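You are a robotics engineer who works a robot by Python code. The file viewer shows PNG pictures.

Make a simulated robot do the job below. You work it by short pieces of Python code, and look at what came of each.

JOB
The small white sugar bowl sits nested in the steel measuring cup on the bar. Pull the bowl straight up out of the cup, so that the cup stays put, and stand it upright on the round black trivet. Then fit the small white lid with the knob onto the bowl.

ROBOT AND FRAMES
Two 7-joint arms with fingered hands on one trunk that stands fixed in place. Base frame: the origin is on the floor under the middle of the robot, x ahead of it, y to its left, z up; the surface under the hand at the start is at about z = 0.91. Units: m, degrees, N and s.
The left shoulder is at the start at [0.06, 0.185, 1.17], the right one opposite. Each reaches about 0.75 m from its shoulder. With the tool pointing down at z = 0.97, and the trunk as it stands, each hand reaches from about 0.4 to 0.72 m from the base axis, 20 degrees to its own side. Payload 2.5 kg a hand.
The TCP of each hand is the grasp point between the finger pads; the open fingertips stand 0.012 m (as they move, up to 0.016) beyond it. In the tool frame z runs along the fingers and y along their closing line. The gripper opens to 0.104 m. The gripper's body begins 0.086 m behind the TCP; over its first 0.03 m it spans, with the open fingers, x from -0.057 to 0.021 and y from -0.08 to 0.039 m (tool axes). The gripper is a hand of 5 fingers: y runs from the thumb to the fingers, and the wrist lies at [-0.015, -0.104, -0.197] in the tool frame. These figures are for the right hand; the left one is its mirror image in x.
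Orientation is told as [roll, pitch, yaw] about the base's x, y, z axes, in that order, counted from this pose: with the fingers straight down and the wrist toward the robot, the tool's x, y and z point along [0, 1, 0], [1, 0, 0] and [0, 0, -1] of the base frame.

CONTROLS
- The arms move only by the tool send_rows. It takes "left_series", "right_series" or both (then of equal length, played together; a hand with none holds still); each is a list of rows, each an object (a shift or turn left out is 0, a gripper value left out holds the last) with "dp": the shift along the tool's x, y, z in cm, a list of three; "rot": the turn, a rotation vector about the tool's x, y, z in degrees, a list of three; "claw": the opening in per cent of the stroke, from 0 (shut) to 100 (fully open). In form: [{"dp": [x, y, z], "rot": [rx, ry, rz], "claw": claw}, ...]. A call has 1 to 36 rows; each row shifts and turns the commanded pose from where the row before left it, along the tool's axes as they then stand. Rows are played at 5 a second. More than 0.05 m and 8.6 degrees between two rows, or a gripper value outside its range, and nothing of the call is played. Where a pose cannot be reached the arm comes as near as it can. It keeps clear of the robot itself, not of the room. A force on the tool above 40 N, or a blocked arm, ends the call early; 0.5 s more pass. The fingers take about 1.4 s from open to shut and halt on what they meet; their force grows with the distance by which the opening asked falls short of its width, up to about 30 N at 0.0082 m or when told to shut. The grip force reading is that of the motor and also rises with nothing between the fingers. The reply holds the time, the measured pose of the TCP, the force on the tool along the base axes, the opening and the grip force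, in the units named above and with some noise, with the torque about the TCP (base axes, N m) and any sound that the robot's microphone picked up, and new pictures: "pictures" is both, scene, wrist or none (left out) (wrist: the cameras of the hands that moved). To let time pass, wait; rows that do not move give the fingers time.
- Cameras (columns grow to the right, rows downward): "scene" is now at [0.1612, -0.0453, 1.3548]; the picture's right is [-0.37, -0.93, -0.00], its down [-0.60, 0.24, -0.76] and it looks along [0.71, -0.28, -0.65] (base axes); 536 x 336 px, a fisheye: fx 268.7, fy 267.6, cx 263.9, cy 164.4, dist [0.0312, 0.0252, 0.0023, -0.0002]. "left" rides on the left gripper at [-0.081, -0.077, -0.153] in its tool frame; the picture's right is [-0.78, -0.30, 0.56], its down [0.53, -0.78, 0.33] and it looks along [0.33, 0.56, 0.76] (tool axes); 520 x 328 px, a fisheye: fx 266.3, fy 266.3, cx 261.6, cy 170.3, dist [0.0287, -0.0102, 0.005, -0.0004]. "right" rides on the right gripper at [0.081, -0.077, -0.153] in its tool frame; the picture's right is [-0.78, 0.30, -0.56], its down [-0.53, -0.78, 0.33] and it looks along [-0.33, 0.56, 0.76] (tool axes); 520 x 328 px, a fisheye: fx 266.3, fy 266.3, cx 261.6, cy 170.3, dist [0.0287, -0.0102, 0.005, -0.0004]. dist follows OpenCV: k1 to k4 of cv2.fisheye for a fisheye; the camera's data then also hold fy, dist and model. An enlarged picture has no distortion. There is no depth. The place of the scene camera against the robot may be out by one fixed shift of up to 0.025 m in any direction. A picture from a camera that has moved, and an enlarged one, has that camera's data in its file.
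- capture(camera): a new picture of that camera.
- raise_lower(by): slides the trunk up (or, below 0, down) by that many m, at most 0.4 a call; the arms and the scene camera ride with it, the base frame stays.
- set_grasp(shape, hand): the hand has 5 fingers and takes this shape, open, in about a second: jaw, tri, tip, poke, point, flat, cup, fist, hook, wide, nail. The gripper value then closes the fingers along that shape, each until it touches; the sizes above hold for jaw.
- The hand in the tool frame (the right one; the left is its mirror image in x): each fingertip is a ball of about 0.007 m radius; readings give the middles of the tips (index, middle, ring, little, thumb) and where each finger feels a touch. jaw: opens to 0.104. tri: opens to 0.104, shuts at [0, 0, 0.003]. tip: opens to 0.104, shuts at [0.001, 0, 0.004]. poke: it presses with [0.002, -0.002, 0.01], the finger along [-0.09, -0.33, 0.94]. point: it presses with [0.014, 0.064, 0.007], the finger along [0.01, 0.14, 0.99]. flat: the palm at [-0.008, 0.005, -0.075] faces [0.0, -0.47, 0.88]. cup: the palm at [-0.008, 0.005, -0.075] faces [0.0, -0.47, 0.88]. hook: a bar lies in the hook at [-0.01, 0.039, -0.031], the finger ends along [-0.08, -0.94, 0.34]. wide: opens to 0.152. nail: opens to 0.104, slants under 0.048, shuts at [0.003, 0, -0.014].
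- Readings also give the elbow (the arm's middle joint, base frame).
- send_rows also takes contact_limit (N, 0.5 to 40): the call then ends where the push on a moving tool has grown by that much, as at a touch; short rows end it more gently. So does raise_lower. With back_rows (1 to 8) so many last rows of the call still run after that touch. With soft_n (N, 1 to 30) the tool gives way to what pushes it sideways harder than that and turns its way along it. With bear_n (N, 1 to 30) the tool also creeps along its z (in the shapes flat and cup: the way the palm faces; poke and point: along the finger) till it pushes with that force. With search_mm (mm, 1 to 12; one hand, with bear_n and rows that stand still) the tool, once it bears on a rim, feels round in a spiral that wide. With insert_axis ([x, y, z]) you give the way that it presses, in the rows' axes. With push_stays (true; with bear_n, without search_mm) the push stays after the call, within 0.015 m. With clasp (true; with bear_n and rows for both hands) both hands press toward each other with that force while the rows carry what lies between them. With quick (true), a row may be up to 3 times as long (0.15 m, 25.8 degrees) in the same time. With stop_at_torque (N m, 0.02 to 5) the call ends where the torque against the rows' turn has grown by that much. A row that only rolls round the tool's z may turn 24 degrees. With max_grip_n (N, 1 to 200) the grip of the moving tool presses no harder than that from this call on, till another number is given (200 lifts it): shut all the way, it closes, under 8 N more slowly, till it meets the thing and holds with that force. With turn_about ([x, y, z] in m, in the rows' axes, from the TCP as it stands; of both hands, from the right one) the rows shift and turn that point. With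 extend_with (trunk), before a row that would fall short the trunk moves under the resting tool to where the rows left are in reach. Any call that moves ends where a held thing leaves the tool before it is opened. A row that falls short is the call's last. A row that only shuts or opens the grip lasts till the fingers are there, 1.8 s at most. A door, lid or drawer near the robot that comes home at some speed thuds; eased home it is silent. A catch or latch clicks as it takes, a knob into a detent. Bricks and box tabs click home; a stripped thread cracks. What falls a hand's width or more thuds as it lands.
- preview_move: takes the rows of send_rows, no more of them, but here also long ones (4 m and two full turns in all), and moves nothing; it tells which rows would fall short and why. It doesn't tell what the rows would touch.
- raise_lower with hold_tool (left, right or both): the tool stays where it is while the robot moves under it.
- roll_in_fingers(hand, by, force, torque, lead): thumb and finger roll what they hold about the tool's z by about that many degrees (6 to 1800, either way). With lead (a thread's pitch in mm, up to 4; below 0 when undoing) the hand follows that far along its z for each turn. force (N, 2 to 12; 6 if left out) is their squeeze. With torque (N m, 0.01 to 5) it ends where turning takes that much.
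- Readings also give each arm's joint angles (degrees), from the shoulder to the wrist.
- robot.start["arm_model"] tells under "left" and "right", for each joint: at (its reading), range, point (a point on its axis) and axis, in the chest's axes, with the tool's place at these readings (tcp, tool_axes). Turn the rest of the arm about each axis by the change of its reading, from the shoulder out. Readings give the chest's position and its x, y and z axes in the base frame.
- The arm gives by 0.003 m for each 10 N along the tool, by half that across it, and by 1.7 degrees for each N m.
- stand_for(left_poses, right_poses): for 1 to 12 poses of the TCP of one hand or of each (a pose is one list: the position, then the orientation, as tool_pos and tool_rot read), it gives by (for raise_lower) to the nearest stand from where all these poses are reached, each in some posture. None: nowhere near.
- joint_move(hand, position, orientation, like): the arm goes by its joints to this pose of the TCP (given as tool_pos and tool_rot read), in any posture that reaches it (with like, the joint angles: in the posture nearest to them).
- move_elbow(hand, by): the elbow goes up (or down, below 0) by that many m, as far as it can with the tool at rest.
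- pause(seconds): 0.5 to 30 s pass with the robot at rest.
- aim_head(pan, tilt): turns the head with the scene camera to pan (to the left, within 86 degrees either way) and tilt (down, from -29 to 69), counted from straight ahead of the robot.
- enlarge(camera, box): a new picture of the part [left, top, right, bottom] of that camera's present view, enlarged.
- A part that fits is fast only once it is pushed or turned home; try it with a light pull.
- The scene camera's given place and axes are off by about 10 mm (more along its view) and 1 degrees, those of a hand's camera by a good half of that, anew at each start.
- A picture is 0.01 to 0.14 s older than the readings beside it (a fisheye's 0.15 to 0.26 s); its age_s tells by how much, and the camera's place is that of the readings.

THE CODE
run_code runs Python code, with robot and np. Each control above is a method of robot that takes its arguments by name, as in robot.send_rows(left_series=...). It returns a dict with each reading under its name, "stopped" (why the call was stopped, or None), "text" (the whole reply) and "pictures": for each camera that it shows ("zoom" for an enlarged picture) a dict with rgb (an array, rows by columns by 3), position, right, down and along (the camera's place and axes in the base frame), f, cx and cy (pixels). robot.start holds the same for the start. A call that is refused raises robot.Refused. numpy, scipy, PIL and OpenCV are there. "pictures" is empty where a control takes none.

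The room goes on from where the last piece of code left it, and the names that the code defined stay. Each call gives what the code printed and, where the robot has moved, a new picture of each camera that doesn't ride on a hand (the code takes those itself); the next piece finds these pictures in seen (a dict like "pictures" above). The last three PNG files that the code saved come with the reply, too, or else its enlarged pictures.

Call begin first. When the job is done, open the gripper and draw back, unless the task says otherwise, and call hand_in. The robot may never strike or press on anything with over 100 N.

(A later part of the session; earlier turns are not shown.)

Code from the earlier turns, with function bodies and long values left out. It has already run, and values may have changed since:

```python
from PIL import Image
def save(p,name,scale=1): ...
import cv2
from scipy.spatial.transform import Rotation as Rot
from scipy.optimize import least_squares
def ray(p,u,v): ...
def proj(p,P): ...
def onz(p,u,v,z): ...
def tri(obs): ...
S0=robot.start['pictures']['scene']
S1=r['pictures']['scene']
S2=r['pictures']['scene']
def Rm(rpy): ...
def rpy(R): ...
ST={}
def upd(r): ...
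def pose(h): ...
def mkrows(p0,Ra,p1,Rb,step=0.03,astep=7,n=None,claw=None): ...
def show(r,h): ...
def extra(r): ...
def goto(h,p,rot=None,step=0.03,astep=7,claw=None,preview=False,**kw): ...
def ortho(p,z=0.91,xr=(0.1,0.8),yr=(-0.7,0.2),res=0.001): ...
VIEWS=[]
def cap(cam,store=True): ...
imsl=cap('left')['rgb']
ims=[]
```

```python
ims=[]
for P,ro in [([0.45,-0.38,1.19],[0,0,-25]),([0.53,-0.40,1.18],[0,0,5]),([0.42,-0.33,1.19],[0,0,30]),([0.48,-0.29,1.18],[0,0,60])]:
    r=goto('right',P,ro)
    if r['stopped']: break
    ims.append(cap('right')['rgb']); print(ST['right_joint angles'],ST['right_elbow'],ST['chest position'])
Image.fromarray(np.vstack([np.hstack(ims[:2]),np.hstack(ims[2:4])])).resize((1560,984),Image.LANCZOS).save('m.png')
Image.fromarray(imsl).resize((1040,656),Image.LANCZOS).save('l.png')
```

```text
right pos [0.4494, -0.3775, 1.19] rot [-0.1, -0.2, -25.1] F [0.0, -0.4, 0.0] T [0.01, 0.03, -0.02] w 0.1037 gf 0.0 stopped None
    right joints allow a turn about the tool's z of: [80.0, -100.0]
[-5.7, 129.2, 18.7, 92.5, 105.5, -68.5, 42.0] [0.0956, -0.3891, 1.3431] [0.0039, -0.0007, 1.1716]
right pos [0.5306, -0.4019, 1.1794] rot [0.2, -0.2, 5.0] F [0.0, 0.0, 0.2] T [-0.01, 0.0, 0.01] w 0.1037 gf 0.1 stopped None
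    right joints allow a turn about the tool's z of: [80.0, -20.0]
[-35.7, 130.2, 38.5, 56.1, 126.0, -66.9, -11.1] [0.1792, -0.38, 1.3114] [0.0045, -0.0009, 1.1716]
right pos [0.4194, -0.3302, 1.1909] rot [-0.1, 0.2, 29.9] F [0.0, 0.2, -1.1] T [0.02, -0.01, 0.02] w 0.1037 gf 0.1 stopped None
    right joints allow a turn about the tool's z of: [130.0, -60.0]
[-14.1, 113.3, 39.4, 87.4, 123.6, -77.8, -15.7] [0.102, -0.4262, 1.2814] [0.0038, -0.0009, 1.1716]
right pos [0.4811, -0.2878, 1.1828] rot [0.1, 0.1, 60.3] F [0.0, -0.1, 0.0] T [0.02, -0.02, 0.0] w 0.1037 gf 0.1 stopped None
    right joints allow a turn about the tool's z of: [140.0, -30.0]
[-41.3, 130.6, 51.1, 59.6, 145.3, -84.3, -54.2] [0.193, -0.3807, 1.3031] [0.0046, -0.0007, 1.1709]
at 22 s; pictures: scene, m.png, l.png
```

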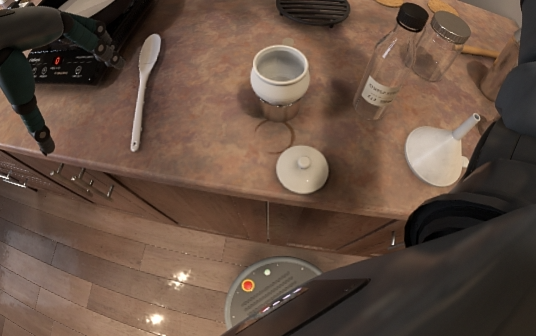

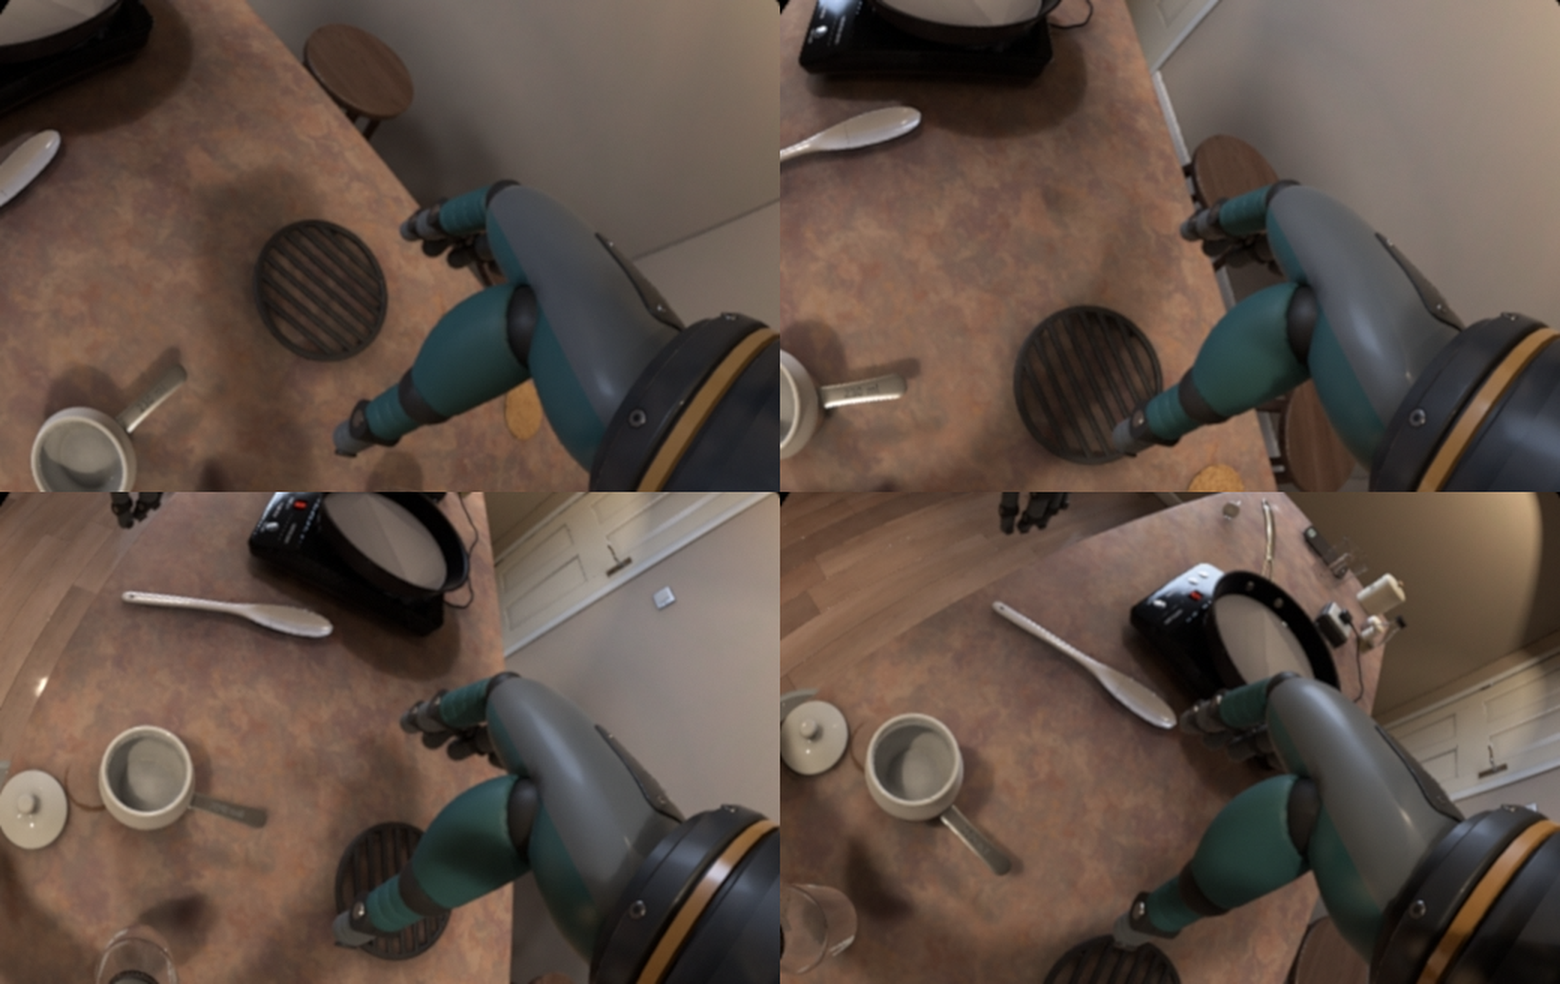

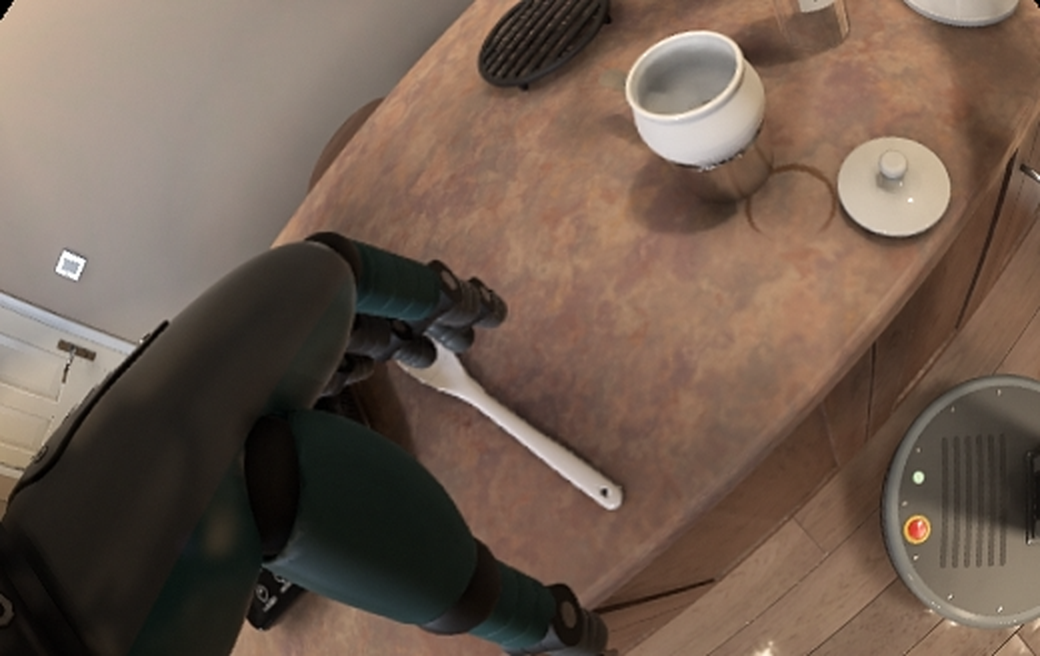

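```python
CAL={c:np.zeros(6) for c in('left','right','scene')}
def corr(p,cal=None,extra_=None):
    c=(CAL[p['cam']] if cal is None else cal).copy()
    if extra_ is not None: c=c+extra_
    M=np.stack([p['right'],p['down'],p['along']],1)
    q=dict(p); M2=M@Rot.from_rotvec(c[:3]).as_matrix()
    q['right'],q['down'],q['along']=M2.T
    q['position']=np.array(p['position'])+M@c[3:]
    return q
def rays_cam(p,uv):
    q=dict(p); q['right'],q['down'],q['along']=np.eye(3)
    return np.array([ray(q,u,v) for u,v in uv])
XR=(0.12,0.8);YR=(-0.62,0.15)
def feat(p,z):
    o=ortho(p,z,XR,YR,0.001).astype(np.float32)
    g=cv2.GaussianBlur(o,(0,0),1.0)
    m=((g[...,0]>1.17*g[...,1])&(g[...,0]>55)&(g[...,0]>1.2*g[...,2])).astype(np.uint8)
    m=cv2.erode(cv2.morphologyEx(m,cv2.MORPH_CLOSE,np.ones((5,5),np.uint8)),np.ones((5,5),np.uint8))
    l=np.log(o+5)
    f=cv2.GaussianBlur(l,(0,0),1.6)-cv2.GaussianBlur(l,(0,0),7)
    return f,m
def matchall(views,z,srch=35,H=22,thr=0.72):
    Q=[corr(p) for p in views]; F=[feat(q,z) for q in Q]; out=[]
    for a in range(len(views)):
        for b in range(a+1,len(views)):
            fa,ma=F[a]; fb,mb=F[b]
            for i in range(H+srch,fa.shape[0]-H-srch,36):
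                for j in range(H+srch,fa.shape[1]-H-srch,36):
                    if not ma[i-H:i+H+1,j-H:j+H+1].all() or not mb[i,j]: continue
                    x=XR[1]-i*.001;y=YR[1]-j*.001
                    if x-y<0.42: continue
                    c=cv2.matchTemplate(fb[i-H-srch:i+H+srch+1,j-H-srch:j+H+srch+1],fa[i-H:i+H+1,j-H:j+H+1],cv2.TM_CCOEFF_NORMED)
                    _,mx,_,(u,v)=cv2.minMaxLoc(c)
                    if mx<thr or u in(0,2*srch) or v in(0,2*srch): continue
                    ii=i+v-srch; jj=j+u-srch
                    if not mb[ii-H:ii+H+1,jj-H:jj+H+1].all(): continue
                    du=0.5*(c[v,u-1]-c[v,u+1])/(c[v,u-1]-2*c[v,u]+c[v,u+1]); dv=0.5*(c[v-1,u]-c[v+1,u])/(c[v-1,u]-2*c[v,u]+c[v+1,u])
                    ua=proj(Q[a],[x,y,z]); ub=proj(Q[b],[XR[1]-(ii+dv)*.001,YR[1]-(jj+du)*.001,z])
                    out.append((a,b,rays_cam(Q[a],ua)[0],rays_cam(Q[b],ub)[0]))
    return out
def solve(views,M,z0):
    A=np.array([m[0] for m in M]);B=np.array([m[1] for m in M]);DA=np.array([m[2] for m in M]);DB=np.array([m[3] for m in M])
    cams=['left','right','scene'];n=len(views)
    def res(x):
        z=x[18]; Ms=[];Os=[]
        for k,p in enumerate(views):
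            q=corr(p,x[6*cams.index(p['cam']):][:6],x[19+6*k:25+6*k])
            Ms.append(np.stack([q['right'],q['down'],q['along']],1));Os.append(q['position'])
        Ms=np.array(Ms);Os=np.array(Os)
        def hit(I,D):
            d=np.einsum('nij,nj->ni',Ms[I],D); o=Os[I]; return (o+d*((z-o[:,2])/d[:,2])[:,None])[:,:2]
        e=(hit(A,DA)-hit(B,DB))/0.001
        e=e/np.sqrt(np.sqrt(1+(e**2).sum(1,keepdims=True)))**1.5
        pr=x[:18]/np.array(([0.01]*3+[0.005]*3)*2+[0.017]*3+[0.015]*3)
        pv=x[19:]/np.tile([0.0015]*3+[0.0004]*3,n)
        return np.concatenate([e.ravel()*0.6,pr,pv,[(z-0.91)/0.01]])
    x0=np.concatenate([CAL[c] for c in cams]+[[z0],np.zeros(6*n)])
    s=least_squares(res,x0,x_scale=0.01,max_nfev=40)
    sd=np.sqrt(np.diag(np.linalg.inv(s.jac.T@s.jac)))
    for i,c in enumerate(cams):
        CAL[c]=s.x[6*i:6*i+6]; print(c,np.degrees(CAL[c][:3]),CAL[c][3:]*1000,'sd',np.degrees(sd[6*i:6*i+3]),sd[6*i+3:6*i+6]*1000)
    e=s.fun[:2*len(M)]/0.6
    print('z',s.x[18],sd[18],'n',len(M),'med',np.median(abs(e)))
    return s.x[18],s.x[19:].reshape(n,6)
import time;t=time.time()
M=matchall(VIEWS,0.91); print(len(M),time.time()-t)
ZT,EX=solve(VIEWS,M,0.91)
M=matchall(VIEWS,ZT,srch=8); ZT,EX=solve(VIEWS,M,ZT)
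print(np.hstack([np.degrees(EX[:,:3]),EX[:,3:]*1000]))
```

```text
4358 75.78175950050354
left [-0.6554 -0.2746 -0.1829] [-0.4949 -5.0087 16.0885] sd [0.0707 0.0577 0.0845] [0.8635 0.6698 1.1335]
right [-0.324  -0.2687 -0.119 ] [  5.5723  -1.6541 -13.0104] sd [0.0835 0.077  0.087 ] [0.9563 0.7696 1.1976]
scene [-0.6323 -1.1248  0.6365] [-16.7652   2.0816  26.0217] sd [0.0632 0.0856 0.093 ] [0.5813 0.9814 1.1459]
z 0.9151755749220669 0.0016240948156463382 n 4358 med 0.16315240715691112
left [-0.6704 -0.2568 -0.1888] [-0.2712 -5.0801 16.4148] sd [0.0673 0.0551 0.0799] [0.8094 0.6351 1.0547]
right [-0.3355 -0.294  -0.1305] [  5.4704  -1.486  -12.4814] sd [0.0786 0.0699 0.081 ] [0.8843 0.6734 1.1011]
scene [-0.6566 -1.1065  0.6135] [-16.7253   2.11    26.441 ] sd [0.058  0.0805 0.0881] [0.523  0.9446 1.0861]
z 0.9147117759128842 0.001521264925073576 n 4929 med 0.129141418127388
[[-0.0354  0.0021  0.0451 -0.0003 -0.4635  1.1833]
 [-0.0517 -0.0609 -0.0594  0.0207  1.2529 -1.4137]
 [ 0.082   0.0502  0.019  -0.0322 -0.7881  0.2492]
 [-0.058   0.0874  0.0925  0.4663  0.0942  0.4329]
 [-0.0206  0.0545  0.0664  0.4036  0.0178  0.2911]
 [-0.0516 -0.1108  0.0717 -0.657   0.9113 -0.6944]
 [ 0.0311 -0.0403 -0.0734  0.0053 -0.1572  0.1681]
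 [ 0.0822  0.013  -0.0171 -0.0859 -0.6418  0.1666]
 [ 0.0004  0.0526  0.0239  0.1425 -0.0704 -0.0424]
 [-0.0192 -0.0077 -0.1018  0.1273 -0.1685  0.0743]
 [ 0.0067 -0.0271 -0.0662 -0.1282 -0.0405  0.1554]
 [-0.0287 -0.0436  0.0338  0.0709 -0.0557  0.0022]
 [ 0.0516 -0.0418  0.0088 -0.6731 -0.3458 -0.0092]
 [-0.0165  0.0514 -0.0458  0.3618  0.4148 -0.5194]]
at 22 s; pictures: none, as the robot has not moved
```

```python
from PIL import ImageDraw
def overlay(p,curves,scale=2,box=None,pts=None,raw=False):
    q=p if raw else corr(p)
    im=Image.fromarray(p['rgb']); 
    if box is None: box=(0,0,im.width,im.height)
    im=im.crop(box); im=im.resize((int(im.width*scale),int(im.height*scale)),Image.LANCZOS); d=ImageDraw.Draw(im)
    cols=['red','lime','cyan','yellow','magenta','blue','orange']
    for k,c in enumerate(curves):
        uv=(proj(q,c)+0.5-np.array(box[:2]))*scale
        for u,v in uv: d.ellipse([u-1,v-1,u+1,v+1],fill=cols[k%7])
    return im
def circ(c,r,n=48,R=np.eye(3)):
    t=np.linspace(0,2*np.pi,n,endpoint=False); return np.array(c)+np.stack([r*np.cos(t),r*np.sin(t),0*t],1)@R.T
def ball(p,c,r=0.007):
    q=corr(p); d=c-q['position']; d/=np.linalg.norm(d); a=np.cross(d,[0.3,0.1,1]);a/=np.linalg.norm(a); return circ(c,r,24,np.stack([a,np.cross(d,a),d],1))
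ims=[]
for p,h in((VIEWS[5],'left'),(VIEWS[10],'right')):
    P,R=p['tool']; tips=[P+R@np.array(t) for t in ST[h+'_fingertips']]
    box=(160,110,360,328)
    ims.append(np.array(overlay(p,[ball(p,t) for t in tips],4,box)))
Image.fromarray(np.hstack(ims)).save('m.png')
for nm,obs in dict(knob=[(VIEWS[0],345,327),(VIEWS[3],924/2,618/2),(VIEWS[4],5/2,466/2),(VIEWS[9],893/2,163/2)],
   rim=[(VIEWS[0],339.5,230),(VIEWS[3],915/2,401/2),(VIEWS[4],127/2,336/2),(VIEWS[9],685/2,79/2)],
   handle=[(VIEWS[0],348,198),(VIEWS[3],930/2,246/2),(VIEWS[4],291/2,330/2)],
   triv=[(VIEWS[0],375,157),(VIEWS[3],975/2,88/2),(VIEWS[4],478/2,348/2),(VIEWS[10],320/1.5,290/1.5)],
   cap=[(VIEWS[4],249/2,595/2),(VIEWS[1],713/2,185/2),(VIEWS[7],367/1.5,(508-492)/1.5)]).items():
    print(nm,tri([(corr(p),u-.5,v-.5) for p,u,v in obs]))
```

```text
knob (array([ 0.2375, -0.1678,  0.9483]), array([0.0007, 0.0016, 0.0013, 0.0003]))
rim (array([ 0.3555, -0.2131,  1.0122]), array([0.0006, 0.0018, 0.0016, 0.001 ]))
handle (array([ 0.4454, -0.3005,  0.956 ]), array([0.0016, 0.0023, 0.0011]))
triv (array([ 0.5463, -0.4578,  0.9313]), array([0.001 , 0.0008, 0.002 , 0.0018]))
cap (array([ 0.262 , -0.3461,  1.1189]), array([0.0001, 0.003 , 0.003 ]))
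at 22 s; pictures: m.png
```

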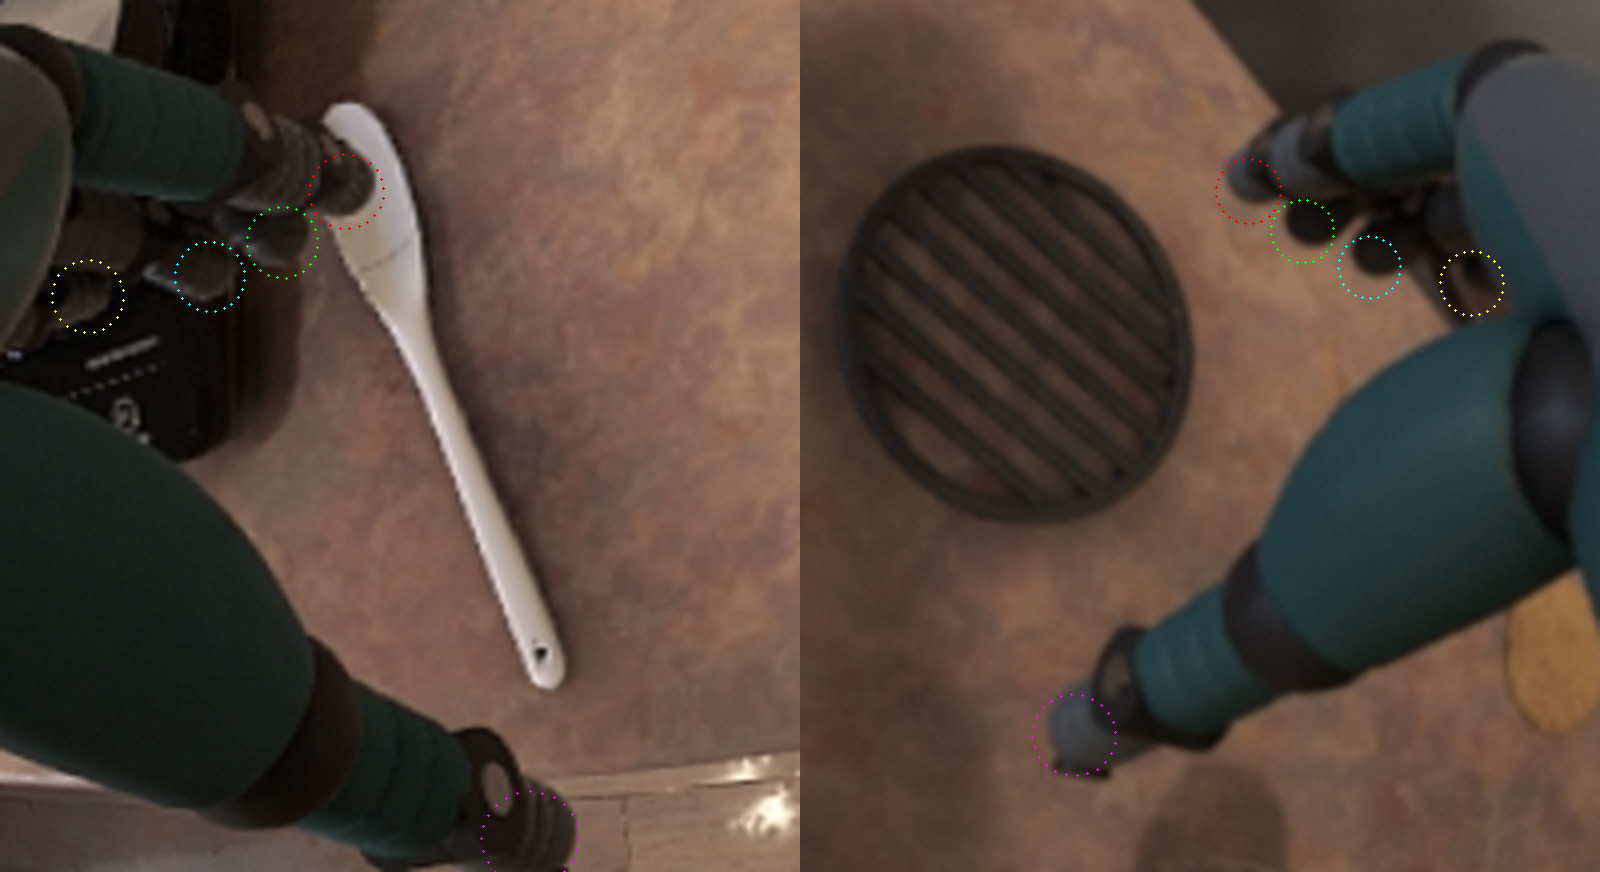

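```python
def zoom(cam,box):
    p=robot.enlarge(camera=cam,box=[int(b) for b in box])['pictures']['zoom']; p['cam']=cam; return p
def zoomat(cam,P,half=45):
    p=robot.capture(camera=cam)['pictures'][cam]; p['cam']=cam
    u,v=proj(corr(p),P)[0]; H,W=p['rgb'].shape[:2]
    u=np.clip(u,half,W-half);v=np.clip(v,half,H-half)
    return zoom(cam,[u-half,v-half,u+half,v+half])
B0=np.array([0.3555,-0.2131,1.0122])
Z1=zoomat('left',B0-[0,0,0.04],55); Z2=zoomat('right',B0-[0,0,0.03],50); Z3=zoomat('scene',B0-[0,0,0.04],45)
for z,n in((Z1,'a'),(Z2,'b'),(Z3,'c')):
    print({k:v for k,v in z.items() if k!='rgb'})
    overlay(z,[circ(B0,0.04),circ([B0[0],B0[1],ZT],0.035)],2).save(n+'.png')
```

```text
{'position': array([0.2705, 0.0554, 1.2535]), 'right': array([-0.8211, -0.1238, -0.5573]), 'down': array([ 0.0806,  0.9412, -0.328 ]), 'along': array([ 0.5652, -0.3142, -0.7628]), 'f': 886.1, 'cx': -106.9, 'cy': 714.0, 'age_s': 0.176, 'cam': 'left'}
{'position': array([ 0.3728, -0.3123,  1.3326]), 'right': array([ 0.8212, -0.1298,  0.5556]), 'down': array([ 0.0748, -0.9409, -0.3305]), 'along': array([ 0.5656,  0.313 , -0.7629]), 'f': 849.4, 'cx': 938.6, 'cy': 196.6, 'age_s': 0.179, 'cam': 'right'}
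{'position': array([ 0.1186, -0.0459,  1.3131]), 'right': array([-0.5743, -0.8187,  0.0014]), 'down': array([-0.743 ,  0.5205, -0.4208]), 'along': array([ 0.3438, -0.2427, -0.9072]), 'f': 1417.7, 'cx': 179.6, 'cy': 735.6, 'age_s': 0.185, 'cam': 'scene'}
at 22 s; pictures: a.png, b.png, c.png
```

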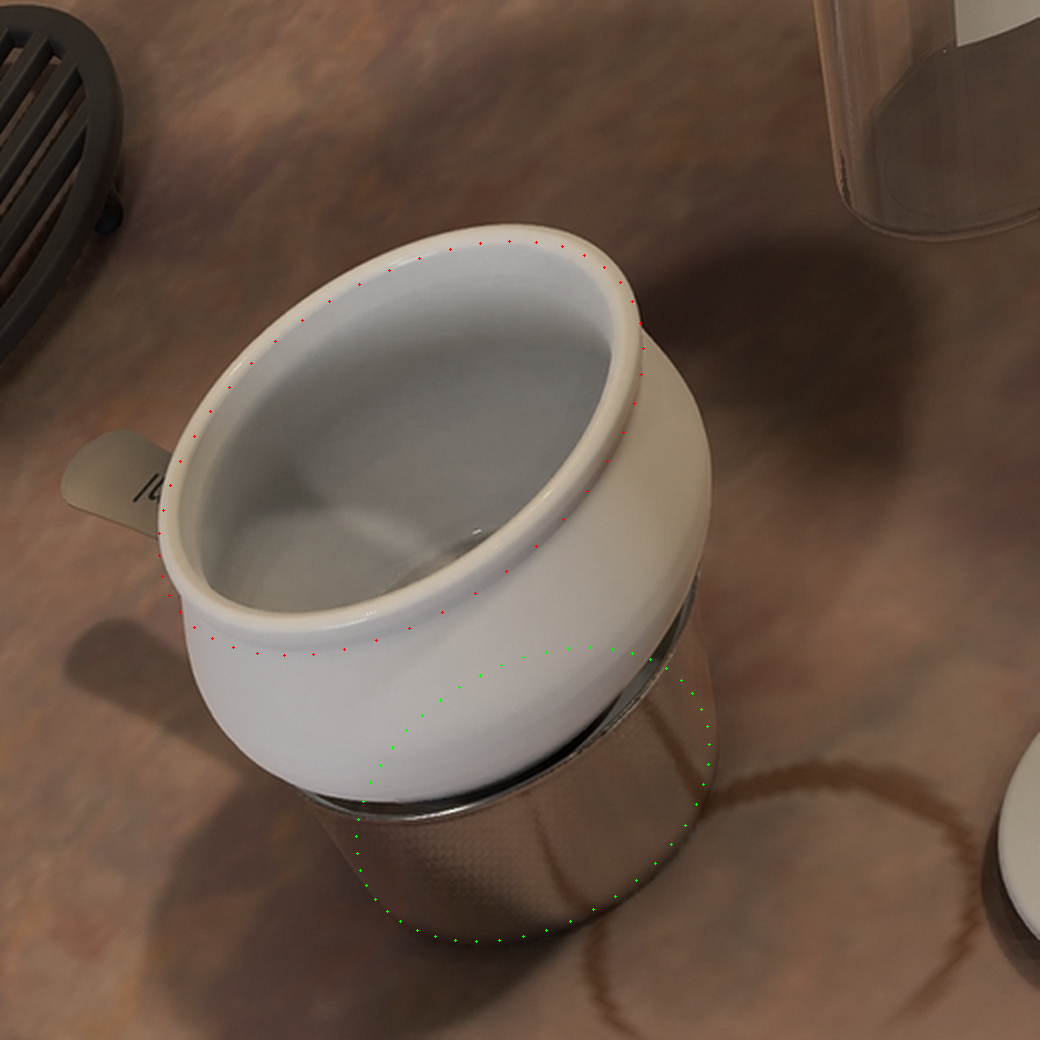

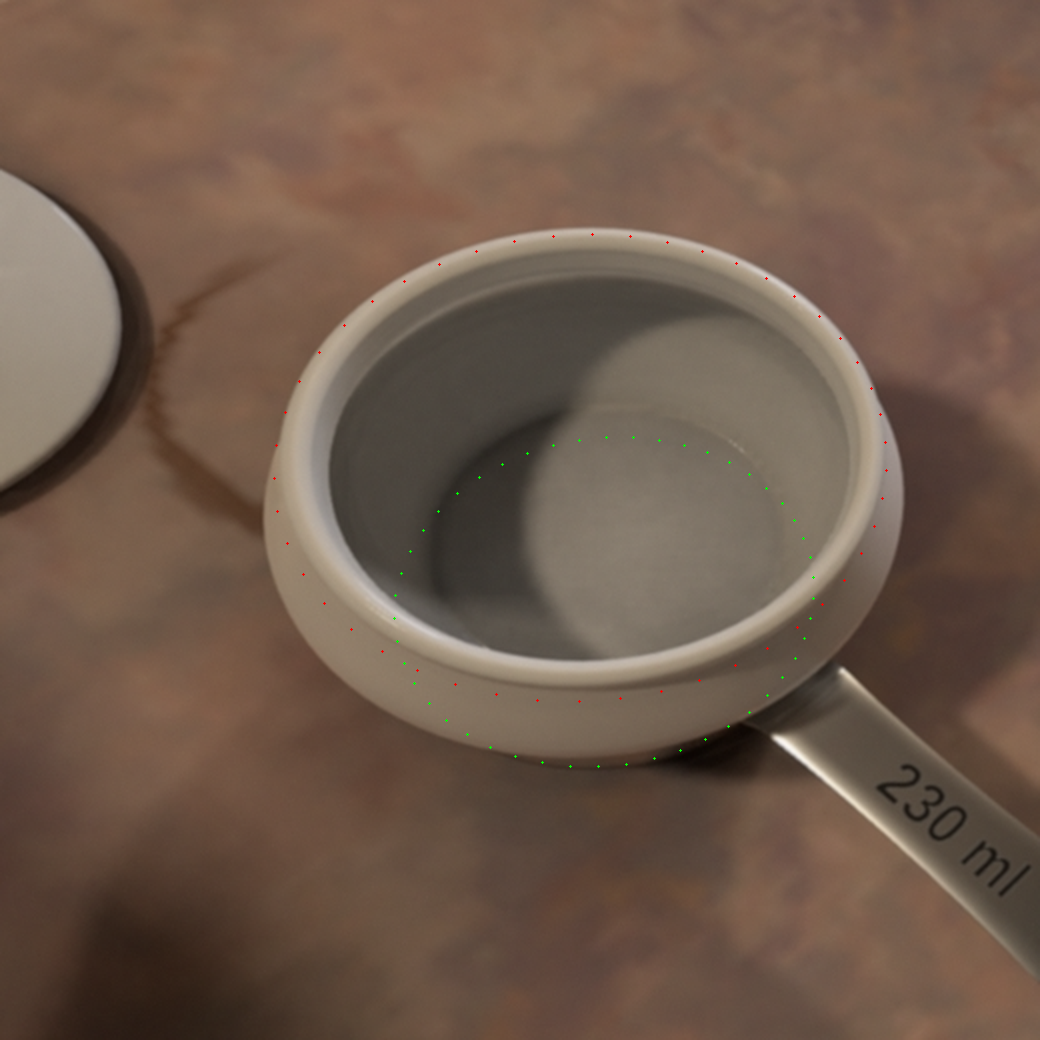

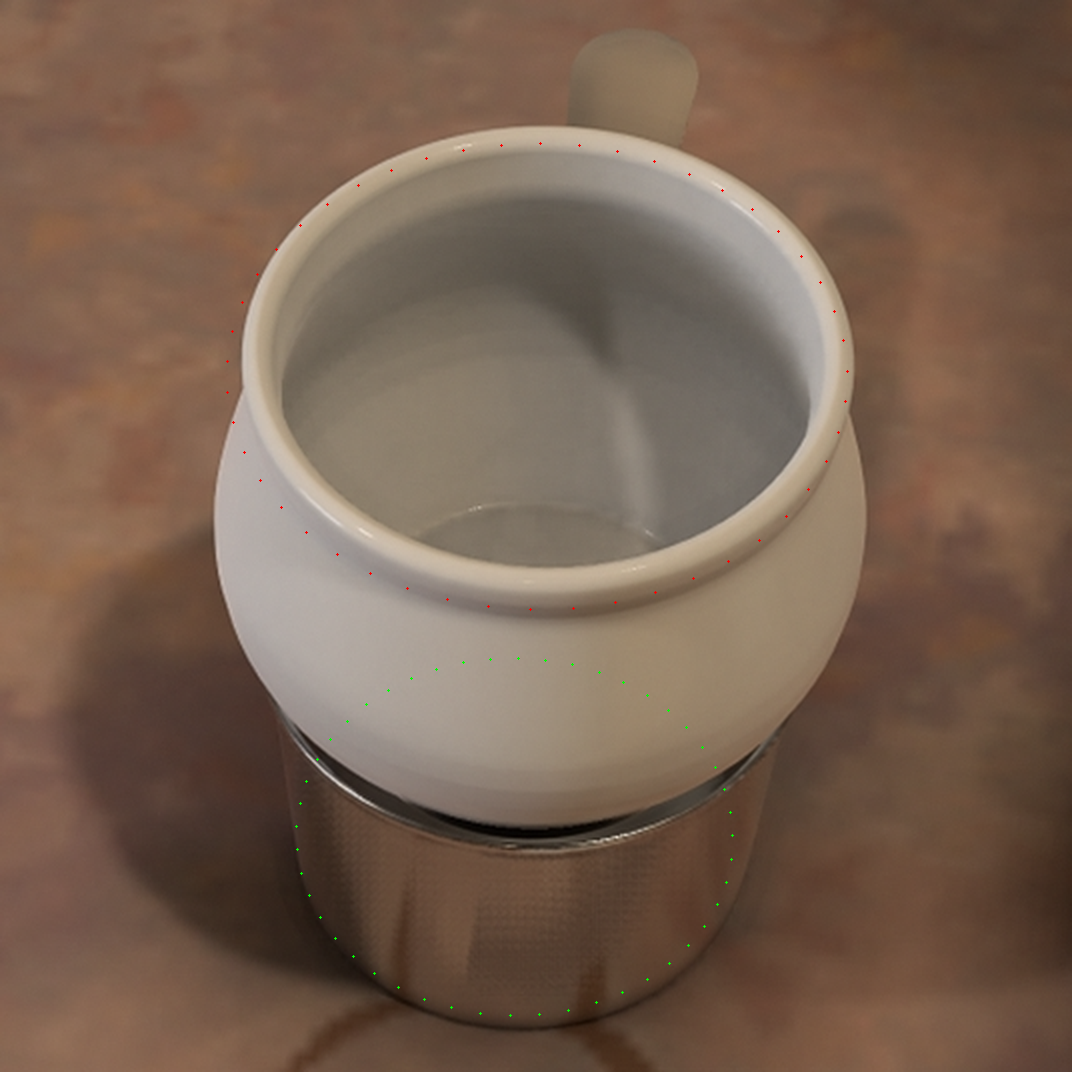

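```python
def raysof(p,pts,scale=2):
    q=corr(p); return [(q['position'],ray(q,u/scale-.5,v/scale-.5)) for u,v in pts]
def ringdist(o,d,c,r,R=np.eye(3)):
    C=circ(c,r,720,R)-o; return np.linalg.norm(np.cross(C,d),axis=1).min()
def ringsigned(o,d,c,r,R=np.eye(3)):
    n=R[:,2]; X=o+d*((c-o)@n)/(d@n); s=np.sign(np.linalg.norm(X-c)-r); return s*ringdist(o,d,c,r,R)
out=raysof(Z1,[(510,224),(400,248),(300,302),(220,378),(170,460),(159,530),(600,250),(638,310)])+raysof(Z2,[(590,227),(440,258),(330,335),(740,258),(850,345)])+raysof(Z3,[(540,126),(400,153),(290,232),(243,350),(700,168),(810,255),(853,360)])
inn=raysof(Z1,[(290,612),(400,588),(500,525),(570,450),(220,597)])+raysof(Z2,[(580,660),(480,645),(700,638)])+raysof(Z3,[(550,567),(420,540),(700,535)])
def f(x,tilt=False):
    R=Rot.from_rotvec([x[5],x[6],0]).as_matrix() if tilt else np.eye(3)
    return np.array([ringsigned(o,d,x[:3],x[3],R)-x[4] for o,d in out]+[ringsigned(o,d,x[:3],x[3],R)+x[4] for o,d in inn])*1000
s=least_squares(f,[*B0,0.037,0.002],x_scale=0.001,diff_step=1e-4); print(s.x,s.fun.round(1))
s2=least_squares(lambda x:f(x,True),[*s.x,0.01,0.01],x_scale=0.001,diff_step=1e-3); print(s2.x,np.degrees(s2.x[5:]),s2.fun.round(1))
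BC=s.x[:3]
sil=raysof(Z1,[(711,480),(690,390),(185,620),(210,715),(280,778),(700,560),(650,342),(400,803),(560,745)])+raysof(Z3,[(215,520),(866,520),(240,635),(835,640),(228,430),(857,440),(540,827)])+raysof(Z2,[(264,520),(903,500),(580,760)])
for z in np.arange(1.015,0.94,-0.005):
    rr=[np.linalg.norm((o+d*(z-o[2])/d[2])[:2]-BC[:2]) for o,d in sil]; print(round(z,3),np.sort(rr)[:3])
cup=raysof(Z1,[(300,793),(400,820),(500,797),(600,735),(680,640),(699,580)])+raysof(Z3,[(275,705),(340,785),(440,835),(540,850),(660,825),(785,725)])
s=least_squares(lambda x:np.array([ringsigned(o,d,np.array([*BC[:2],x[0]]),x[1]) for o,d in cup])*1000,[0.96,0.038],x_scale=0.001,diff_step=1e-4); print(s.x,s.fun.round(1))
```

```text
[ 0.3547 -0.2128  1.0149  0.037   0.0024] [ 0.1  0.   0.4  0.4  0.6  0.1  0.1 -0.1  0.2 -0.4 -0.7  0.6  0.9  0.2
 -0.  -0.6 -1.4 -0.6 -0.3  0.7 -0.2 -0.2 -0.3 -0.2  0.4 -0.4 -0.7 -0.1
  0.7 -0.   1.2]
[ 0.3546 -0.2128  1.0148  0.037   0.0024 -0.0003 -0.0136] [-0.0172 -0.7781] [ 0.3  0.1  0.3  0.2  0.4  0.   0.2 -0.1  0.3 -0.2 -0.5  0.6  0.9 -0.
 -0.3 -0.7 -1.3 -0.7 -0.2  0.7 -0.  -0.1 -0.5 -0.4  0.7 -0.3 -0.7  0.1
  0.4 -0.1  1. ]
1.015 [0.0406 0.0408 0.0413]
1.01 [0.0399 0.0406 0.0407]
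1.005 [0.0401 0.0405 0.0406]
1.0 [0.041  0.041  0.0414]
0.995 [0.042  0.0426 0.0427]
0.99 [0.0432 0.0433 0.0436]
0.985 [0.0436 0.0439 0.0441]
0.98 [0.0428 0.044  0.0441]
0.975 [0.0419 0.0423 0.0423]
0.97 [0.0395 0.0396 0.0401]
0.965 [0.0355 0.0361 0.0363]
0.96 [0.0314 0.0326 0.0328]
0.955 [0.0273 0.0288 0.0298]
0.95 [0.0234 0.0251 0.0272]
0.945 [0.0195 0.0214 0.025 ]
[0.9655 0.04  ] [-0.2 -0.  -0.1 -0.4  0.1  0.1 -1.  -0.5 -0.1  0.5  0.6  1. ]
at 22 s; pictures: none, as the robot has not moved
```

```python
AM=robot.start['arm_model']
def fk(h,q,chest=None):
    m=AM[h]; pts=np.array(m['point'],float); ax=np.array(m['axis'],float); ax/=np.linalg.norm(ax,axis=1)[:,None]
    R=np.eye(3); t=np.zeros(3); P=[]
    for i in range(7):
        P.append(R@pts[i]+t)
        Ri=Rot.from_rotvec(ax[i]*np.radians(q[i]-m['at'][i])).as_matrix()
        t=t+R@(pts[i]-Ri@pts[i]); R=R@Ri
    c=np.array(ST['chest position'] if chest is None else chest); C=np.array(ST['chest axes']).T
    T=np.array(m['tool_axes']).T
    return C@(R@np.array(m['tcp'])+t)+c, C@R@T, np.array(P)@C.T+c
print(fk('right',ST['right_joint angles'])[0],ST['right_tool_pos'],rpy(fk('right',ST['right_joint angles'])[1]),fk('right',ST['right_joint angles'])[2])
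r=robot.aim_head(pan=-60,tilt=35); upd(r); S3=cap('scene'); save(S3,'s3.png',2)
print(tri([(corr(VIEWS[1]),795/2,175/2),(corr(VIEWS[2]),900/2,48/2),(corr(VIEWS[8]),(1118-780)/1.5,(520-492)/1.5)]))
print(tri([(corr(VIEWS[1]),869/2,357/2),(corr(VIEWS[2]),951/2,232/2)]))
print(tri([(corr(VIEWS[1]),977/2,118/2),(corr(VIEWS[2]),1090/2,10/2)]))
```

```text
[ 0.4779 -0.2854  1.1836] [0.4811, -0.2881, 1.1812] [-0.1807  0.1745 60.0568] [[ 0.0615 -0.1228  1.171 ]
 [ 0.0615 -0.183   1.1711]
 [ 0.0963 -0.2445  1.2107]
 [ 0.1948 -0.3777  1.3038]
 [ 0.2719 -0.3916  1.3342]
 [ 0.4385 -0.3824  1.3812]
 [ 0.4551 -0.3539  1.3373]]
(array([ 0.2634, -0.545 ,  1.0342]), array([0.0035, 0.001 , 0.0029]))
(array([ 0.1202, -0.3915,  1.026 ]), array([0.0007, 0.0007]))
(array([ 0.1439, -0.466 ,  1.1877]), array([0.0067, 0.0067]))
at 24 s; pictures: scene, s3.png
```

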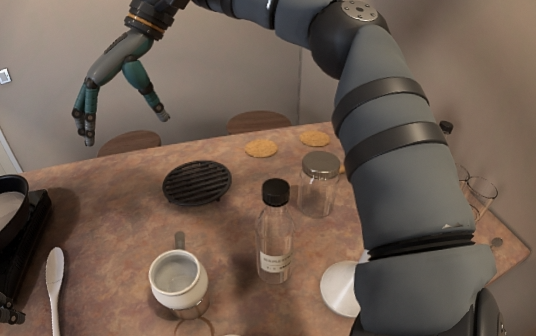

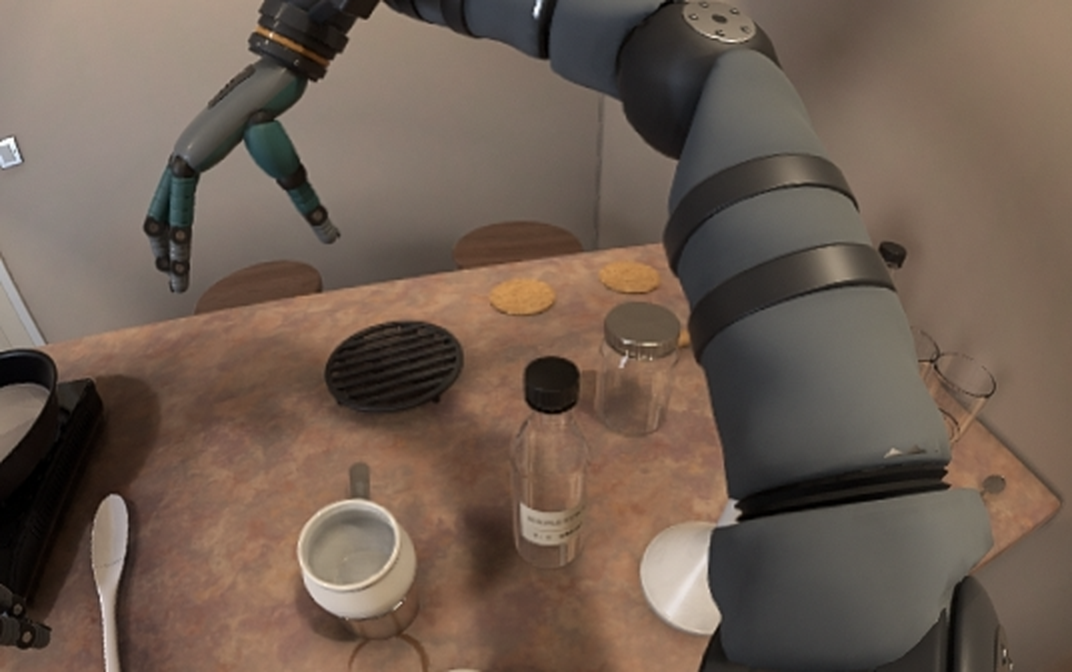

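```python
print('shaker',onz(corr(VIEWS[1]),900/2,275/2,ZT))
sh=onz(corr(VIEWS[1]),900/2,275/2,ZT)
OBS={'bottle':(0.262,-0.346,1.12,0.028),'jar':(0.263,-0.545,1.04,0.04),'funnel':(0.12,-0.39,1.03,0.03),'shaker':(sh[0],sh[1],1.15,0.045)}
def cyl(P,o):
    dr=np.maximum(np.hypot(P[:,0]-o[0],P[:,1]-o[1])-o[3],0); dz=np.maximum(P[:,2]-o[2],0); return np.hypot(dr,dz)
def clear(h,q,chest):
    p,R,J=fk(h,q,chest); t=np.linspace(0,1,12)[:,None]
    sx=1 if h=='right' else -1
    parts=[(J[1]+(J[3]-J[1])*t,0.055),(J[3]+(J[5]-J[3])*t,0.05),(J[5]+(p+R@np.array([-0.015*sx,-0.015,-0.08])-J[5])*t,0.048),((p+R@np.array([0.081*sx,-0.077,-0.153]))[None],0.03),(p+(np.array([[-0.045*sx,0.06,-0.02],[0,0.065,0],[0,-0.06,0]]))@R.T,0.012)]
    return min((cyl(P,o).min()-r,n,i) for i,(P,r) in enumerate(parts) for n,o in OBS.items())
def iks(h,P,R,chest,nsw=36):
    # S-R-S: sample the swivel, solve numerically
    m=AM[h]; lo,hi=np.array(m['range']).T; C=np.array(ST['chest axes']).T
    pts=np.array(m['point']); ax=np.array(m['axis']); ax=ax/np.linalg.norm(ax,axis=1)[:,None]; T=np.array(m['tool_axes']).T
    w_t=T.T@(pts[5]-np.array(m['tcp'])); Rc=C.T@R; W=C.T@(np.array(P)-chest)+Rc@w_t
    S=pts[1]; a=np.linalg.norm(pts[3]-S); b=np.linalg.norm(pts[5]-pts[3]); D=np.linalg.norm(W-S)
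    if D>a+b: return []
    at=np.array(m['at'])
    d4=np.linspace(lo[3]-at[3],hi[3]-at[3],600); ws=Rot.from_rotvec(np.radians(d4)[:,None]*ax[3]).apply(pts[5]-pts[3])+pts[3]
    ds=np.linalg.norm(ws-S,axis=1); k=np.argmin(abs(ds-D))
    if abs(ds[k]-D)>0.002: return []
    R4=Rot.from_rotvec(np.radians(d4[k])*ax[3]).as_matrix(); u=(W-S)/D
    Ra=Rot.align_vectors([u],[(ws[k]-S)/ds[k]])[0].as_matrix()
    def dec(Rt,a1,a2,a3):
        v=Rt@a3; sols=[]
        # a1.(R2 a3)=a1.v
        A=a1@a3-(a1@a2)*(a2@a3); B=a1@np.cross(a2,a3); c=a1@v-(a1@a2)*(a2@a3); n=np.hypot(A,B)
        if abs(c)>n: return []
        for s in(1,-1):
            t2=np.arctan2(B,A)+s*np.arccos(c/n); R2=Rot.from_rotvec(a2*t2).as_matrix(); w=R2@a3
            t1=np.arctan2(a1@np.cross(w,v),w@v-(w@a1)*(v@a1)); R1=Rot.from_rotvec(a1*t1).as_matrix()
            t3=Rot.from_matrix((R1@R2).T@Rt).as_rotvec()@a3; sols.append(np.degrees([t1,t2,t3]))
        return sols
    out=[]
    for sw in np.linspace(0,2*np.pi,nsw,endpoint=False):
        Rs=Rot.from_rotvec(u*sw).as_matrix()@Ra; Rw=(Rs@R4).T@Rc@T.T
        for s1 in dec(Rs,*ax[:3]):
            q1=(at[:3]+s1+180)%360-180
            if (q1<lo[:3]).any() or (q1>hi[:3]).any(): continue
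            for s2 in dec(Rw,*ax[4:]):
                q=np.concatenate([q1,[at[3]+d4[k]],(at[4:]+s2+180)%360-180])
                if (q>=lo).all() and (q<=hi).all(): out.append((q,min((q-lo).min(),(hi-q).min())))
    return out
def best(h,P,ro,dz):
    chest=np.array([0.003,-0.002,1.1704+dz]); L=[]
    for q,mg in iks(h,P,Rm(ro),chest):
        c=clear(h,q,chest); L.append((min(c[0],0.06)+min(mg,15)*0.002,q,mg,c,fk(h,q,chest)[2][3]))
    return max(L,key=lambda x:x[0]) if L else None
for nm,P in(('bowl',[0.355,-0.213,0.986]),('triv',[0.546,-0.458,0.975])):
  for dz in(-0.1,0,0.06,0.12):
    for yaw in(-60,-30,0,30,60,90):
        b=best('right',P,[0,0,yaw],dz)
        print(nm,dz,yaw,None if b is None else (b[1].round(0),round(b[2]),round(b[3][0],3),b[3][1:],b[4].round(2)))
```

```text
shaker [ 0.1233 -0.6701  0.9147]
bowl -0.1 -60 (array([ 147.,   43., -125.,  129.,  -82.,   98.,  -50.]), 15, np.float64(0.062), ('bottle', 0), array([ 0.18, -0.36,  1.24]))
bowl -0.1 -30 (array([-11., 133.,  34., 138., -87.,  73., -79.]), 6, np.float64(0.071), ('bottle', 2), array([ 0.11, -0.37,  1.26]))
bowl -0.1 0 (array([   7.,  133.,   10.,  138.,  -82.,   45., -119.]), 6, np.float64(0.046), ('bottle', 2), array([ 0.06, -0.38,  1.26]))
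bowl -0.1 30 (array([ 10., 128.,   1., 130., 124., -38.,   4.]), 14, np.float64(0.018), ('bottle', 2), array([ 0.05, -0.4 ,  1.24]))
bowl -0.1 60 (array([ -1., 124.,   6., 117., -31.,  49., 134.]), 23, np.float64(0.018), ('bottle', 2), array([ 0.08, -0.41,  1.22]))
bowl -0.1 90 (array([-19., 125.,  20., 104., -22.,  68., 103.]), 22, np.float64(0.005), ('bottle', 3), array([ 0.13, -0.4 ,  1.22]))
bowl 0 -60 (array([ 133.,   39., -134.,  135.,  -97.,   88.,  -34.]), 9, np.float64(0.062), ('bottle', 4), array([ 0.23, -0.34,  1.31]))
bowl 0 -30 None
bowl 0 0 None
bowl 0 30 (array([  -9.,  136.,  -10.,  136.,  -90.,    9., -151.]), 8, np.float64(0.018), ('bottle', 2), array([ 0.11, -0.37,  1.36]))
bowl 0 60 (array([-14., 124.,  -2., 123., -34.,  30., 125.]), 21, np.float64(0.018), ('bottle', 2), array([ 0.12, -0.41,  1.31]))
bowl 0 90 (array([-31., 124.,  14., 109., -24.,  52.,  93.]), 23, np.float64(0.005), ('bottle', 3), array([ 0.16, -0.4 ,  1.29]))
bowl 0.06 -60 (array([ 117.,   40., -132.,  134., -111.,   91.,  -28.]), 10, np.float64(0.063), ('bottle', 4), array([ 0.26, -0.35,  1.32]))
bowl 0.06 -30 (array([   9.,  -12.,    2.,  144.,  -30., -113.,    5.]), 0, np.float64(0.07), ('bottle', 2), array([ 0.12, -0.13,  0.97]))
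bowl 0.06 0 (array([-33., 139.,   3., 144.,  25., -41., 122.]), 0, np.float64(0.046), ('bottle', 2), array([ 0.19, -0.36,  1.39]))
bowl 0.06 30 (array([ -24.,  121.,   -3.,  135., -131.,   19., -123.]), 9, np.float64(0.018), ('bottle', 2), array([ 0.13, -0.42,  1.35]))
bowl 0.06 60 (array([ 88.,  84., -99., 122., -78.,  47., 150.]), 22, np.float64(0.018), ('bottle', 2), array([ 0.11, -0.45,  1.23]))
bowl 0.06 90 (array([-42., 127.,  12., 108., -18.,  43.,  82.]), 20, np.float64(0.005), ('bottle', 3), array([ 0.19, -0.4 ,  1.34]))
bowl 0.12 -60 (array([  99.,   41., -128.,  130., -124.,   94.,  -26.]), 14, np.float64(0.062), ('bottle', 4), array([ 0.27, -0.35,  1.31]))
bowl 0.12 -30 (array([  -3.,   11.,   -8.,  138.,  -13., -105.,   35.]), 6, np.float64(0.071), ('bottle', 2), array([ 0.07, -0.23,  1.02]))
bowl 0.12 0 (array([-53., 134.,   9., 139.,  12., -49., 125.]), 5, np.float64(0.046), ('bottle', 2), array([ 0.22, -0.38,  1.39]))
bowl 0.12 30 (array([-45., 132.,  -2., 131., -16., -20., 123.]), 13, np.float64(0.018), ('bottle', 2), array([ 0.2 , -0.38,  1.41]))
bowl 0.12 60 (array([  86.,   81., -110.,  118.,  -82.,   35.,  146.]), 26, np.float64(0.018), ('bottle', 2), array([ 0.12, -0.45,  1.28]))
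bowl 0.12 90 (array([ 101.,   69., -127.,  104.,  -51.,   48.,  100.]), 20, np.float64(0.005), ('bottle', 3), array([ 0.17, -0.43,  1.3 ]))
triv -0.1 -60 (array([ 87.,  -1.,  57.,  61., -73., -80.,   5.]), 22, np.float64(0.069), ('bottle', 0), array([ 0.33, -0.2 ,  1.07]))
triv -0.1 -30 (array([126.,   6., 127.,  65.,  58.,  43., 148.]), 20, np.float64(0.055), ('bottle', 1), array([ 0.28, -0.23,  1.22]))
triv -0.1 0 (array([124.,  17., 128.,  52.,  68.,  60., 116.]), 19, np.float64(0.028), ('bottle', 0), array([ 0.28, -0.28,  1.2 ]))
triv -0.1 30 None
triv -0.1 60 None
triv -0.1 90 None
triv 0 -60 (array([ 72.,  -2.,  57.,  66., -62., -73.,   7.]), 21, np.float64(0.068), ('bottle', 1), array([ 0.32, -0.19,  1.1 ]))
triv 0 -30 (array([ 87.,  -3.,  85.,  70., 118.,  65., 138.]), 20, np.float64(0.063), ('bottle', 1), array([ 0.33, -0.19,  1.16]))
triv 0 0 (array([103.,  12., 113.,  58., 102.,  64., 103.]), 34, np.float64(0.06), ('bottle', 1), array([ 0.32, -0.26,  1.22]))
triv 0 30 None
triv 0 60 None
triv 0 90 None
triv 0.06 -60 (array([ 67.,  -3.,  62.,  64., -62., -65.,   9.]), 20, np.float64(0.069), ('bottle', 1), array([ 0.31, -0.19,  1.13]))
triv 0.06 -30 (array([ 77.,  -2.,  83.,  68., 128.,  62., 139.]), 21, np.float64(0.062), ('bottle', 1), array([ 0.32, -0.2 ,  1.17]))
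triv 0.06 0 (array([ 89.,  10., 103.,  56., 121.,  67., 103.]), 33, np.float64(0.062), ('bottle', 1), array([ 0.32, -0.25,  1.22]))
triv 0.06 30 None
triv 0.06 60 None
triv 0.06 90 None
triv 0.12 -60 (array([ 59.,  -1.,  60.,  59., -57., -60.,  15.]), 22, np.float64(0.062), ('bottle', 1), array([ 0.3 , -0.2 ,  1.16]))
triv 0.12 -30 (array([ 68.,  -0.,  81.,  63., 136.,  57., 142.]), 23, np.float64(0.06), ('bottle', 1), array([ 0.31, -0.2 ,  1.19]))
triv 0.12 0 (array([ 79.,  12., 102.,  50., 130.,  63., 103.]), 34, np.float64(0.067), ('bottle', 1), array([ 0.31, -0.26,  1.24]))
triv 0.12 30 None
triv 0.12 60 None
triv 0.12 90 None
at 24 s; pictures: none, as the robot has not moved
```

```python
r=upd(robot.set_grasp(shape='tri',hand='right')); print(r['right_fingertips'],r['right_grip_width'])
z=zoom('scene',[50,0,220,170]); save(z,'z.png',1.5)
for yaw in(0,10,20,30):
    print(yaw,robot.stand_for(right_poses=[[0.355,-0.213,0.986,0,0,yaw],[0.355,-0.213,1.06,0,0,yaw],[0.546,-0.458,0.975,0,0,-20]])['text'])
    p0,Ra=pose('right'); p1=np.array([0.355,-0.213,1.09]); R1=Rm([0,0,yaw])
    rows=mkrows(p0,Ra,p1,R1)+mkrows(p1,R1,[0.355,-0.213,0.986],R1)
    r=robot.preview_move(right_series=rows); print(len(rows),r['text'])
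print(r.keys())
```

```text
[[0.0081, 0.0585, 0.002], [-0.0099, 0.0584, 0.0045], [-0.025, -0.0078, -0.0493], [-0.036, -0.0087, -0.0561], [0.0003, -0.0592, 0.0022]] 0.1024
0 by: -0.1
13 right hand would fall short: row 12, 13 (row 12: joint 4 at its end (1 is at the shoulder); short by 0.009 m and 0.0 degrees; the last pose is in reach with the trunk moved by -0.05 m; with extend_with the robot looks for a place from which the rows are in reach)
right fingertips at the last pose, as now bent (base frame): [[0.413, -0.206, 0.982], [0.414, -0.223, 0.981], [0.346, -0.239, 1.035], [0.345, -0.25, 1.041], [0.296, -0.214, 0.982]]
10 by: 0.0
12 every row is in reach
right fingertips at the last pose, as now bent (base frame): [[0.41, -0.196, 0.983], [0.414, -0.213, 0.982], [0.351, -0.24, 1.035], [0.352, -0.251, 1.041], [0.297, -0.224, 0.983]]
20 by: 0.0
10 every row is in reach
right fingertips at the last pose, as now bent (base frame): [[0.406, -0.186, 0.982], [0.413, -0.202, 0.981], [0.355, -0.24, 1.035], [0.358, -0.251, 1.041], [0.299, -0.234, 0.983]]
30 by: 0.0
10 every row is in reach
right fingertips at the last pose, as now bent (base frame): [[0.401, -0.178, 0.982], [0.41, -0.192, 0.982], [0.36, -0.239, 1.035], [0.365, -0.249, 1.041], [0.304, -0.243, 0.983]]
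dict_keys(['stopped', 'text', 'every row is in reach', 'right fingertips at the last pose, as now bent (base frame)', 'pictures'])
at 25 s; pictures: scene, z.png
```

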